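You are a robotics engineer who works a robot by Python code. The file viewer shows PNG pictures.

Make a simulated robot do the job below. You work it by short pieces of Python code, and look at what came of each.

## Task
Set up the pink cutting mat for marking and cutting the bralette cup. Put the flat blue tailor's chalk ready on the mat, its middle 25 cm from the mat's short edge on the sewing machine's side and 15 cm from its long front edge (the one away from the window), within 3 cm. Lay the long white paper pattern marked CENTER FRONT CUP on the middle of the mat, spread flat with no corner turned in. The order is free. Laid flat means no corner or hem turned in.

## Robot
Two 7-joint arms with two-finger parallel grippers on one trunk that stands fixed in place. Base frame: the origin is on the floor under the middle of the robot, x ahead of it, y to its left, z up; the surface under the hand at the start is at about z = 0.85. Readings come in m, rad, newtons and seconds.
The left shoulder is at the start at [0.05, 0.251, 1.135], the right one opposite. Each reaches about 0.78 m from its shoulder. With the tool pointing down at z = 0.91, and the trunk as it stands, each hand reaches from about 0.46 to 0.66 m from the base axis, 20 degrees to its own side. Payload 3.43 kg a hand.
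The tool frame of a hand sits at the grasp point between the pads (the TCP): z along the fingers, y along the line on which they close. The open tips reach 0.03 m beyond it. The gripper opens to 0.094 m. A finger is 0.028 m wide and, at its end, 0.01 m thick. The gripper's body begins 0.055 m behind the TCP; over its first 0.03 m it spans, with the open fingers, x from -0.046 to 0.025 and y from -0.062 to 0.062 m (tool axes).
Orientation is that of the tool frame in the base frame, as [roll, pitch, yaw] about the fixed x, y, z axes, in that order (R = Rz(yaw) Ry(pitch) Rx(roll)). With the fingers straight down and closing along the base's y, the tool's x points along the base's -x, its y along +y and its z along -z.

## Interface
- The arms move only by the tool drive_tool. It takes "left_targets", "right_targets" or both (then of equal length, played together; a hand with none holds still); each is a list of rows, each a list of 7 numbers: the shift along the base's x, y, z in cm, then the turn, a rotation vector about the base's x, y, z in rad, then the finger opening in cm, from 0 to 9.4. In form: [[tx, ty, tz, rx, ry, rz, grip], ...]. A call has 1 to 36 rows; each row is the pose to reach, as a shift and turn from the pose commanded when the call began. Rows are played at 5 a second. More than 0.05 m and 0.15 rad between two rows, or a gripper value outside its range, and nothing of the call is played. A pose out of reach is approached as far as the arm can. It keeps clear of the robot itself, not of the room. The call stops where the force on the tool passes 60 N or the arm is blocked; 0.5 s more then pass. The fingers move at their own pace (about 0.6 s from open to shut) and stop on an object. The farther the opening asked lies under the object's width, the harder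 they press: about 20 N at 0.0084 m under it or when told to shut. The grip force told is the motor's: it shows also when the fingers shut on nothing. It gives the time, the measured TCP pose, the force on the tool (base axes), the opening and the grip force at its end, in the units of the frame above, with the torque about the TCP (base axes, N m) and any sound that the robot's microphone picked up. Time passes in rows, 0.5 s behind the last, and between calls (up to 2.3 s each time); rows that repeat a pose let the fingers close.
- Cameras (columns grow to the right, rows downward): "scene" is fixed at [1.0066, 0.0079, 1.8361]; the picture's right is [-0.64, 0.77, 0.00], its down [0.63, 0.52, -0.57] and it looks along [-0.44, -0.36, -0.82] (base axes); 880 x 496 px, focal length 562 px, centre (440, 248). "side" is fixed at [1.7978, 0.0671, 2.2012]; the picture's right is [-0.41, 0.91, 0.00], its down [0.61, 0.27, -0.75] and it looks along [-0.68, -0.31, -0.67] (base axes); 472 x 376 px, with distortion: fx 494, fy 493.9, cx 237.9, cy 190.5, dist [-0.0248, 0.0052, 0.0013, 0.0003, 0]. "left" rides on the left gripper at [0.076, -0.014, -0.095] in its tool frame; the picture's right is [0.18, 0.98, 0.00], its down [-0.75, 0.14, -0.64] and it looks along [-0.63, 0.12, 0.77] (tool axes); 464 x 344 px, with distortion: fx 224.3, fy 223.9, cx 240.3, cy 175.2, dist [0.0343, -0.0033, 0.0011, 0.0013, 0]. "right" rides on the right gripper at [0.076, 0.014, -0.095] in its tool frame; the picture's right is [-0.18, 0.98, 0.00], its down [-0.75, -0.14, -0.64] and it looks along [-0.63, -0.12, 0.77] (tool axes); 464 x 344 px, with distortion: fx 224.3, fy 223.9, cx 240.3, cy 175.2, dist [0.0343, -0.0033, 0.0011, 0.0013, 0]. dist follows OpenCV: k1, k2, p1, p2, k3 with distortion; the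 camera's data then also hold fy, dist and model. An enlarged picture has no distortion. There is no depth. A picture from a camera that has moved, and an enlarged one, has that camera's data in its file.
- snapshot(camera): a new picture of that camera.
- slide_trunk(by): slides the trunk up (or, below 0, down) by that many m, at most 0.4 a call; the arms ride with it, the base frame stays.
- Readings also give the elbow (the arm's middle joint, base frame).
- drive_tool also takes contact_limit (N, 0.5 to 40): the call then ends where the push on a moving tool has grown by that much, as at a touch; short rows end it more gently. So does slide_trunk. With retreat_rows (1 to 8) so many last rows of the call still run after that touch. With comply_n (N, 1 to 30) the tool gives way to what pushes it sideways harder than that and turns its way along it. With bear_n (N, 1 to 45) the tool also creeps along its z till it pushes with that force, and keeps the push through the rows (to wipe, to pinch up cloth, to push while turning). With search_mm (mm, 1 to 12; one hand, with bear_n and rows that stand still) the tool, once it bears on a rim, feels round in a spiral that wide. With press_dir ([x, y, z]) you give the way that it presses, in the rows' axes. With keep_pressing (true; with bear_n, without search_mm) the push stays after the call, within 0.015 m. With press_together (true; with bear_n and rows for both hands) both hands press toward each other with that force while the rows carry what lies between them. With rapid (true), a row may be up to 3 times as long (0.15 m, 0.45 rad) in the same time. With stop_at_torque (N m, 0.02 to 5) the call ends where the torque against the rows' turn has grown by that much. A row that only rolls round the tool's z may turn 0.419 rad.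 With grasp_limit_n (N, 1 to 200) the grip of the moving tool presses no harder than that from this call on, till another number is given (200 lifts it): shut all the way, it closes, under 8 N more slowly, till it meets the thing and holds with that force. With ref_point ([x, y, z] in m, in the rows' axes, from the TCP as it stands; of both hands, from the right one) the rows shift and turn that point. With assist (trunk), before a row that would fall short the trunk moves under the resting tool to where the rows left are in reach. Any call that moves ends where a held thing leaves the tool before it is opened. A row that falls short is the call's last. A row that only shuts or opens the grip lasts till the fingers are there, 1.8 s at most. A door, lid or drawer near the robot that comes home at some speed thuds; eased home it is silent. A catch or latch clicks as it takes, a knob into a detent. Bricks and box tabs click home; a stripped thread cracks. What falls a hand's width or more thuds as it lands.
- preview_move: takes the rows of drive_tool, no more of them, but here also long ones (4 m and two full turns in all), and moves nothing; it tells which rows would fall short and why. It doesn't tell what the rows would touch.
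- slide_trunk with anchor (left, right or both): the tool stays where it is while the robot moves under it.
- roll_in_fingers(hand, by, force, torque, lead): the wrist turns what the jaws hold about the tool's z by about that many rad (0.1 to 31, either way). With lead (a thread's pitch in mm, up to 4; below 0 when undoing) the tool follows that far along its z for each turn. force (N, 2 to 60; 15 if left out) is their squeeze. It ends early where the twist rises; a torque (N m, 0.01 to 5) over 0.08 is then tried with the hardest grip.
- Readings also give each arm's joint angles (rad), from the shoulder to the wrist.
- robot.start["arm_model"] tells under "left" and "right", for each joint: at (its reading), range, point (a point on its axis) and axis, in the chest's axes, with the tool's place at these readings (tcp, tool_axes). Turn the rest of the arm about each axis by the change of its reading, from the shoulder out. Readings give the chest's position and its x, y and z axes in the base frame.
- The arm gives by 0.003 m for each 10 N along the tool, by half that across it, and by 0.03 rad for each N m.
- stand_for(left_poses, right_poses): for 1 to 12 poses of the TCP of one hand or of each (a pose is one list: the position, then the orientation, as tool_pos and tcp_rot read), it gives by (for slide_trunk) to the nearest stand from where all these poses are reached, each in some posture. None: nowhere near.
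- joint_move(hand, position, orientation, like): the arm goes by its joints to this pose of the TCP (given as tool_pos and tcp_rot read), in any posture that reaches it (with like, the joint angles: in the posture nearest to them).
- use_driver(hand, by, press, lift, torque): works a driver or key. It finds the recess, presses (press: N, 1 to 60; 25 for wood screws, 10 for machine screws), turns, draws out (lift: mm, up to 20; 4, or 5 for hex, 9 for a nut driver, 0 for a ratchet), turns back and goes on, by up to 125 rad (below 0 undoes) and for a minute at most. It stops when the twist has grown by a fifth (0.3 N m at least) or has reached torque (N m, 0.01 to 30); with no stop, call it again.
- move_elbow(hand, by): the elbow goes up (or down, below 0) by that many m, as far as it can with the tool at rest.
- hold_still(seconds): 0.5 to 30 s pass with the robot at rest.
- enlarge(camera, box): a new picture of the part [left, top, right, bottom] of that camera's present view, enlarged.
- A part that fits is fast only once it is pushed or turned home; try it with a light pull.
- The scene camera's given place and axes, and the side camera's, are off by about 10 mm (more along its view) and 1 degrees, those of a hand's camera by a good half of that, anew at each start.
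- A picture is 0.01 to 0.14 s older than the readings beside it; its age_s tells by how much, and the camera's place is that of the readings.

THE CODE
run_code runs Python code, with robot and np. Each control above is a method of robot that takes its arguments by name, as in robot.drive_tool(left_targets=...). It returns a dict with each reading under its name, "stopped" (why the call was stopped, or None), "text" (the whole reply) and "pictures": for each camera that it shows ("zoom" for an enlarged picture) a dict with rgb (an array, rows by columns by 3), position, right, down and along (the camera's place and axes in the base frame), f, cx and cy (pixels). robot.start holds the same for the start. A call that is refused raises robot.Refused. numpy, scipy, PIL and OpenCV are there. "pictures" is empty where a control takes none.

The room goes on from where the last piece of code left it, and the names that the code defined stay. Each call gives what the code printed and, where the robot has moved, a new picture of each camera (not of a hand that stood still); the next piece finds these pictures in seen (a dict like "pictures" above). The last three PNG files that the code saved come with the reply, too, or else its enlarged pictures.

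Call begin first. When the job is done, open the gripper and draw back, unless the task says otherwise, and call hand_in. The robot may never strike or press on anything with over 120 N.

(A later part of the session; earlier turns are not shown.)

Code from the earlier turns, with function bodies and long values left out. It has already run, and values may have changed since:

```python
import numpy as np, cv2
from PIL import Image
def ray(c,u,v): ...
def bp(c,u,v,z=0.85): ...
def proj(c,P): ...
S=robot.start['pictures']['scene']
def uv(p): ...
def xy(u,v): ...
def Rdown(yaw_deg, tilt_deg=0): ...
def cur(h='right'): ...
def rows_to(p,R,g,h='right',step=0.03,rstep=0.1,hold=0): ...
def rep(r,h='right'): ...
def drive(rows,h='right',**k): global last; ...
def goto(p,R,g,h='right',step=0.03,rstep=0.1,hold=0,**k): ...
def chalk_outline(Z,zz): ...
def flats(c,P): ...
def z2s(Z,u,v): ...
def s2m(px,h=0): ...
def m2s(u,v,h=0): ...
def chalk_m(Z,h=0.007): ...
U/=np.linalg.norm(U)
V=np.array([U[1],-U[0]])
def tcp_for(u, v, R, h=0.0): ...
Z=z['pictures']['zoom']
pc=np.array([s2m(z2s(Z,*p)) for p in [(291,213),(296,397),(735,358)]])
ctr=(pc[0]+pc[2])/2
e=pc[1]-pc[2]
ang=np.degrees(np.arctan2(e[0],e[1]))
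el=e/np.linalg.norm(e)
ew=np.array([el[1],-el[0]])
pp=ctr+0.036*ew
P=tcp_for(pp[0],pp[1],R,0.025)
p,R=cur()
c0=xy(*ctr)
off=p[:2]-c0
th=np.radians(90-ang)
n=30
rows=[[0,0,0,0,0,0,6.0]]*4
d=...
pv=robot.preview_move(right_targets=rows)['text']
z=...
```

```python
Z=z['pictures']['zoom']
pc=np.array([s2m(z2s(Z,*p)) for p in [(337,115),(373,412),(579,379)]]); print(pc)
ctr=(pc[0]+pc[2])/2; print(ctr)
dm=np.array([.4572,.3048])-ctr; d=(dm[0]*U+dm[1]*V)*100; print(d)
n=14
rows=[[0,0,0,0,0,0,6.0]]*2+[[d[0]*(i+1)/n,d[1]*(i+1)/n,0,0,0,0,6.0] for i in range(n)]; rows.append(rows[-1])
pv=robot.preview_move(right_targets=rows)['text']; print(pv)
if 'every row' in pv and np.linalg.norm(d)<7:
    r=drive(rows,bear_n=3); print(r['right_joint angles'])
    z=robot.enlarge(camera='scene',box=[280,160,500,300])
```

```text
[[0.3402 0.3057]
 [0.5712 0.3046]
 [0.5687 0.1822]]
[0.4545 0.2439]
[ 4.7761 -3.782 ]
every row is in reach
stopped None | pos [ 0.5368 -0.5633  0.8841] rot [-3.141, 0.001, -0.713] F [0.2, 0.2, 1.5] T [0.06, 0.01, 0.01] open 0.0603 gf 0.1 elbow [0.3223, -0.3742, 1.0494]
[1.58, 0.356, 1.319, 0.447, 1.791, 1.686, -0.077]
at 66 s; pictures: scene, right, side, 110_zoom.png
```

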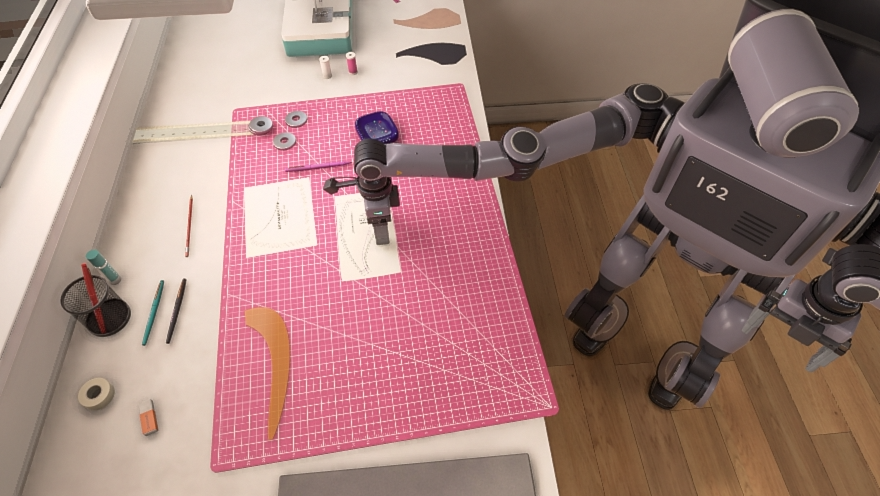

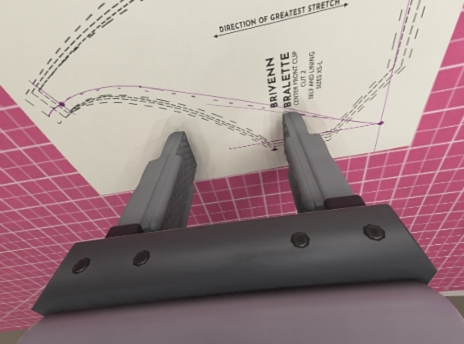

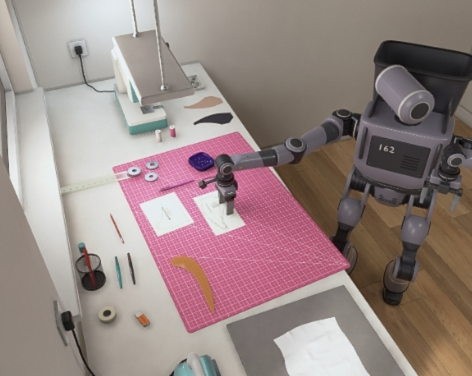

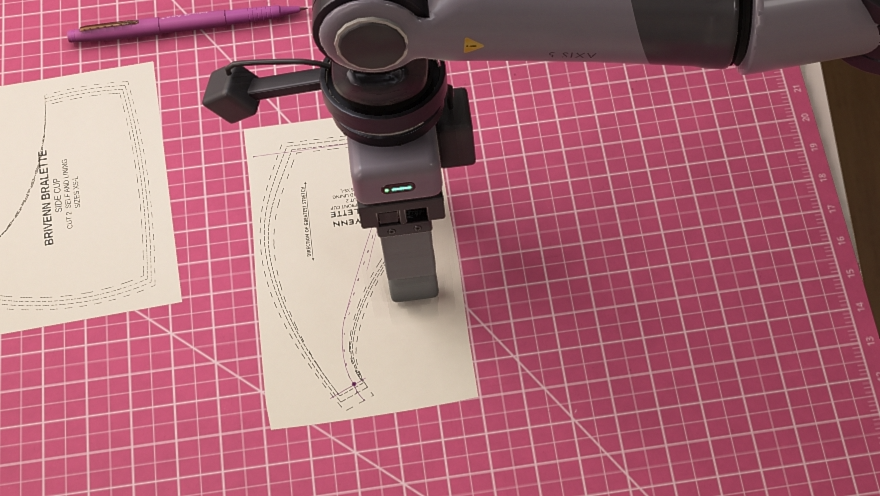

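```python
rows=[[0,0,0.4*(i+1),0,0,0,6.0] for i in range(6)]
print(robot.preview_move(right_targets=rows)['text'])
r=drive(rows)
rows=rows_to([0.46,-0.50,0.98],None,9.4,step=0.02)
print(robot.preview_move(right_targets=rows)['text']); r=drive(rows)
r=robot.slide_trunk(by=0.1); last=r; rep(r)
rows=rows_to([0.33,-0.36,1.10],Rdown(60),9.4,step=0.02,rstep=0.1)
pv=robot.preview_move(right_targets=rows)['text']; print(pv)
if 'every row' in pv: r=drive(rows)
zp=robot.enlarge(camera='scene',box=[280,180,470,295])
zk=robot.enlarge(camera='scene',box=[370,120,470,190]); print('chalk',chalk_m(zk['pictures']['zoom']))
zs=robot.enlarge(camera='side',box=[170,175,270,250])
```

```text
every row is in reach
stopped None | pos [ 0.5377 -0.5644  0.9065] rot [-3.141, 0.0, -0.714] F [0.0, 0.4, 0.2] T [0.04, -0.04, 0.0] open 0.0599 gf 0.1 elbow [0.3175, -0.3767, 1.0603]
every row is in reach
stopped None | pos [ 0.4584 -0.4974  0.9804] rot [-3.141, -0.003, -0.714] F [-0.2, -0.6, -0.2] T [0.01, 0.01, -0.03] open 0.0939 gf 0.0 elbow [0.3395, -0.2427, 1.1037]
stopped None | pos [ 0.4608 -0.4978  1.0801] rot [-3.141, -0.001, -0.714] F [-0.6, 0.2, -0.2] T [-0.02, 0.01, -0.01] open 0.0939 gf 0.0 elbow [0.3423, -0.2466, 1.2049]
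right hand would fall short: row 13 (row 13: the arm would meet the robot's body; short by 0.006 m and 0.035 rad; another posture of the arm reaches the last pose; with assist the robot looks for a place from which the rows are in reach)
chalk [0.2425 0.162 ]
at 72 s; pictures: scene, right, left, side, 118_zoom.png, 119_zoom.png, 120_zoom.png
```

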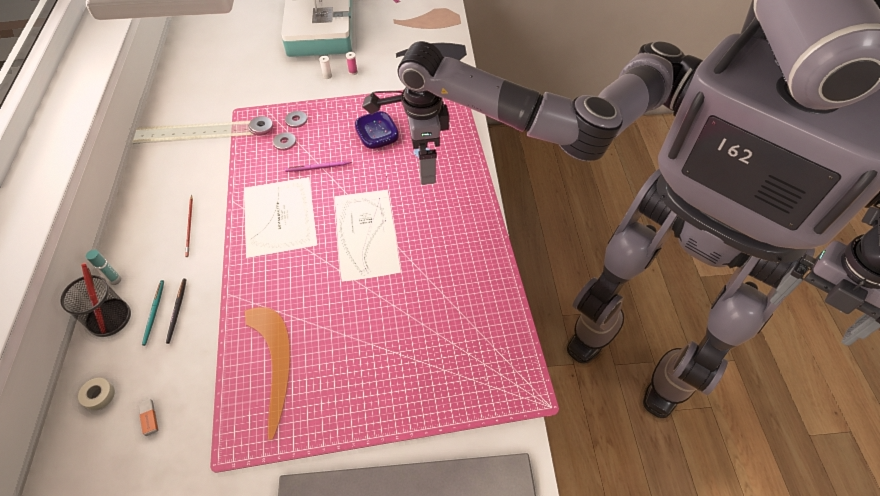

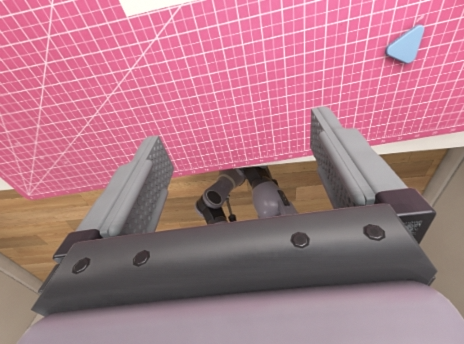

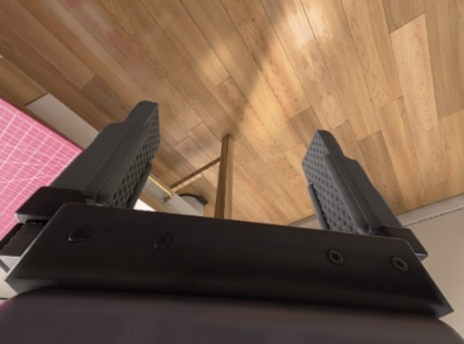

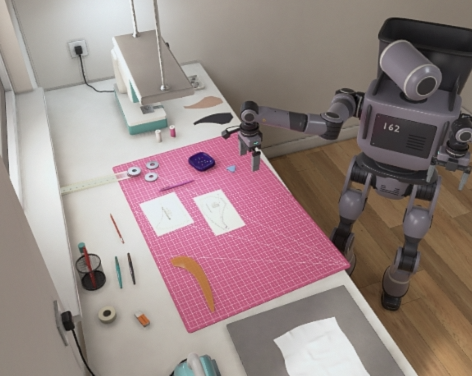

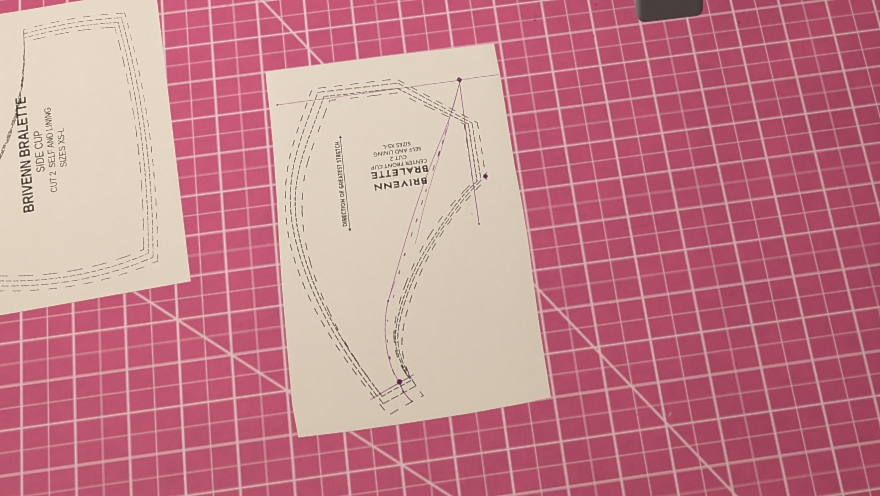

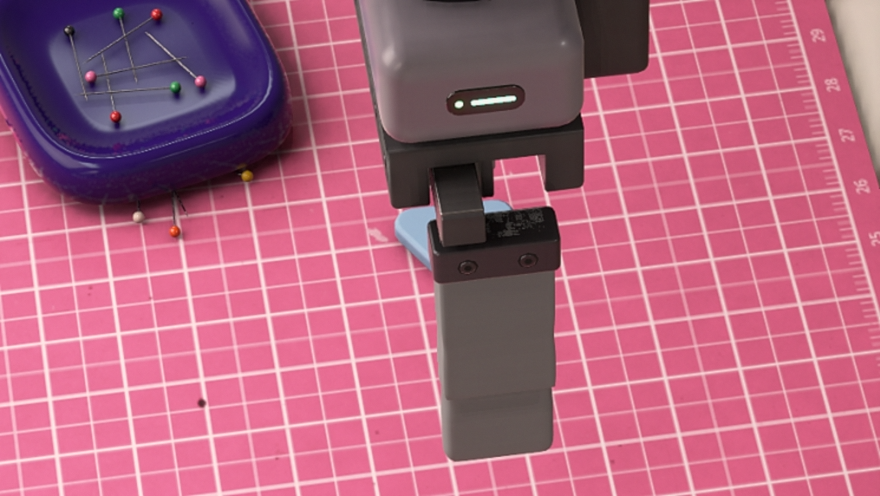

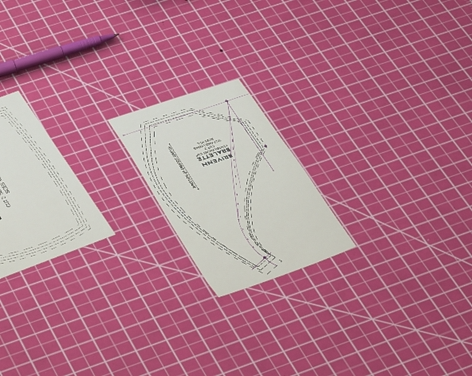

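```python
rows=rows_to([0.16,-0.583,1.105],Rdown(0),9.4,step=0.02,rstep=0.1)
pv=robot.preview_move(right_targets=rows)['text']; print(pv)
if 'every row' in pv: r=drive(rows)
robot.hold_still(seconds=2)
Z=robot.enlarge(camera='scene',box=[280,180,470,295])['pictures']['zoom']
pc=np.array([s2m(z2s(Z,*p)) for p in [(265,72),(494,43),(552,398),(299,437)]]); print('pattern',pc,pc.mean(0))
zk=robot.enlarge(camera='scene',box=[370,120,470,190]); print('chalk',chalk_m(zk['pictures']['zoom']))
now=robot.snapshot(camera='scene')['pictures']['scene']['rgb']
g0=cv2.GaussianBlur(S['rgb'],(3,3),0).astype(float); g1=cv2.GaussianBlur(now,(3,3),0).astype(float); g1*=g0.mean()/g1.mean()
Image.fromarray(np.clip(np.abs(g0-g1)*3,0,255).astype(np.uint8)).save('diff.png')
Image.fromarray(Z['rgb']).save('pat.png'); Image.fromarray(zk['pictures']['zoom']['rgb']).save('chalk.png')
```

```text
every row is in reach
stopped None | pos [ 0.1601 -0.5836  1.1057] rot [3.14, 0.004, 3.14] F [-0.4, 0.0, 0.2] T [0.0, -0.01, -0.01] open 0.0939 gf 0.2 elbow [0.3135, -0.3442, 1.2387]
pattern [[0.3427 0.3667]
 [0.3431 0.2444]
 [0.5718 0.2423]
 [0.5734 0.3643]] [0.4578 0.3044]
chalk [0.2477 0.1495]
at 79 s; pictures: scene, right, side, diff.png, pat.png, chalk.png
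```

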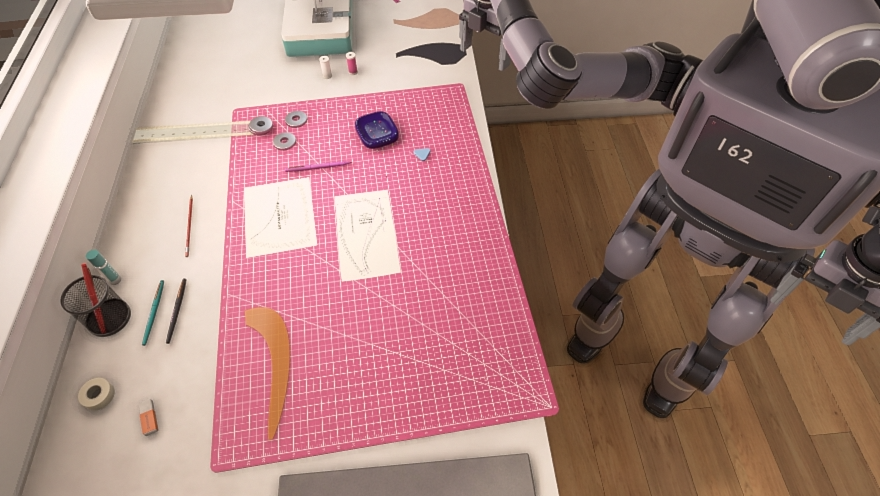

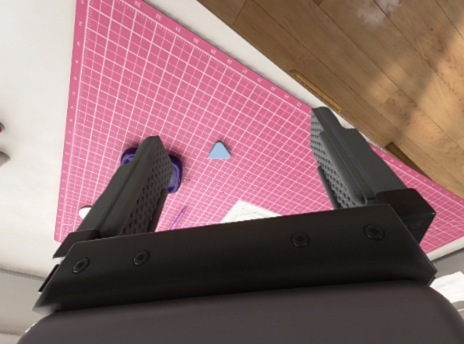

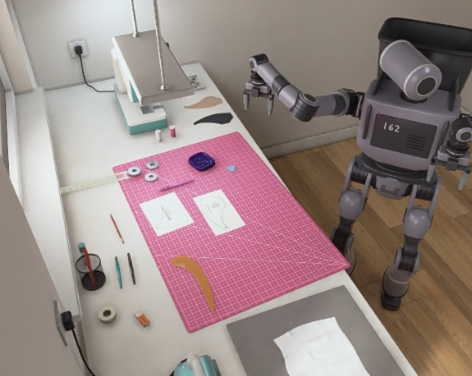

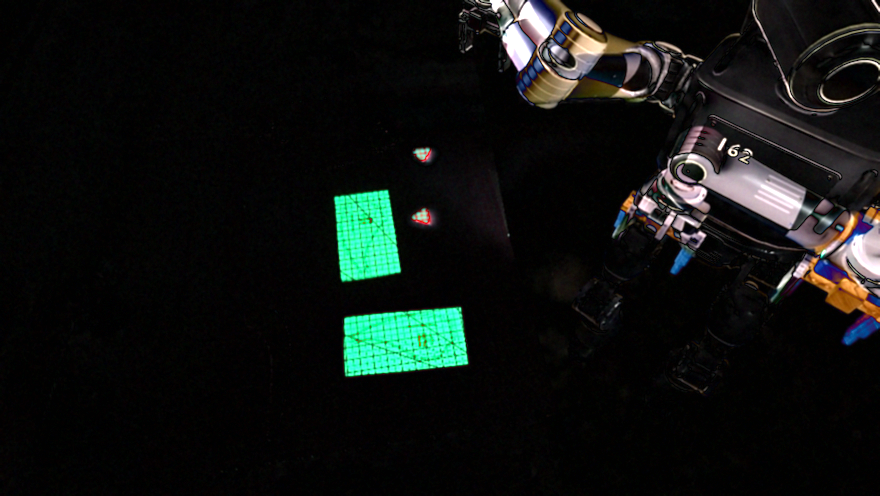

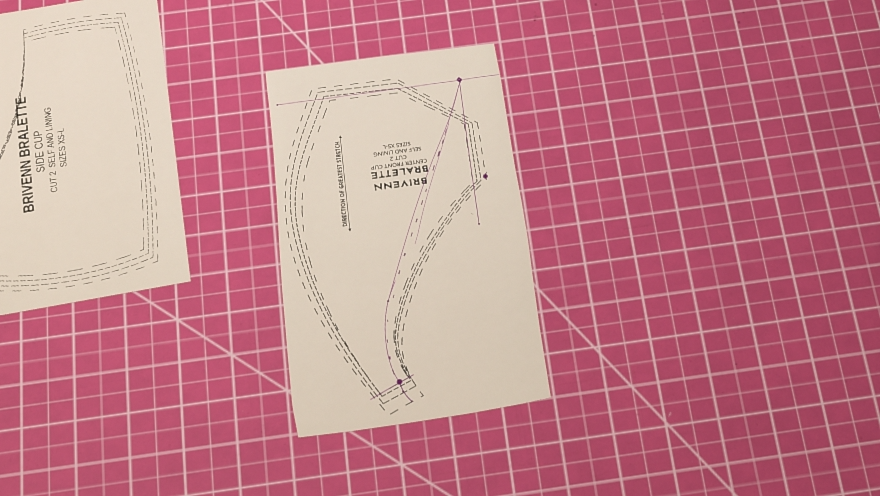

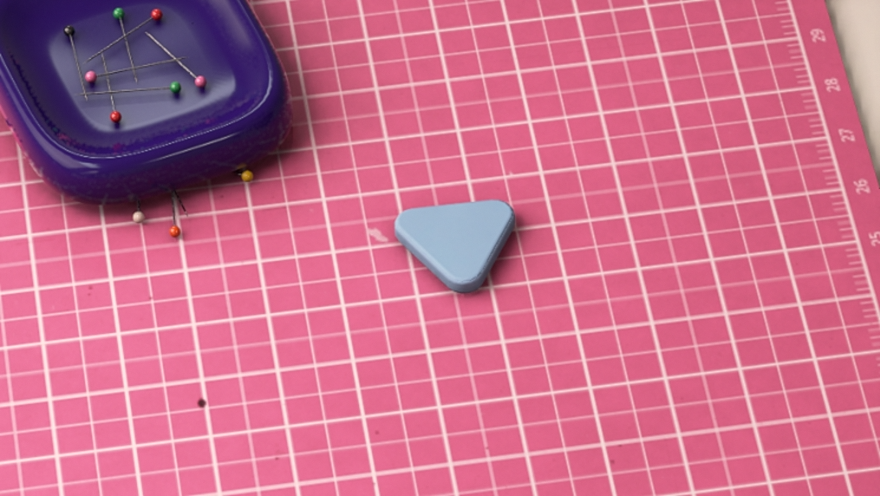

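Request:
hand_in()

```text
Handed in.
```

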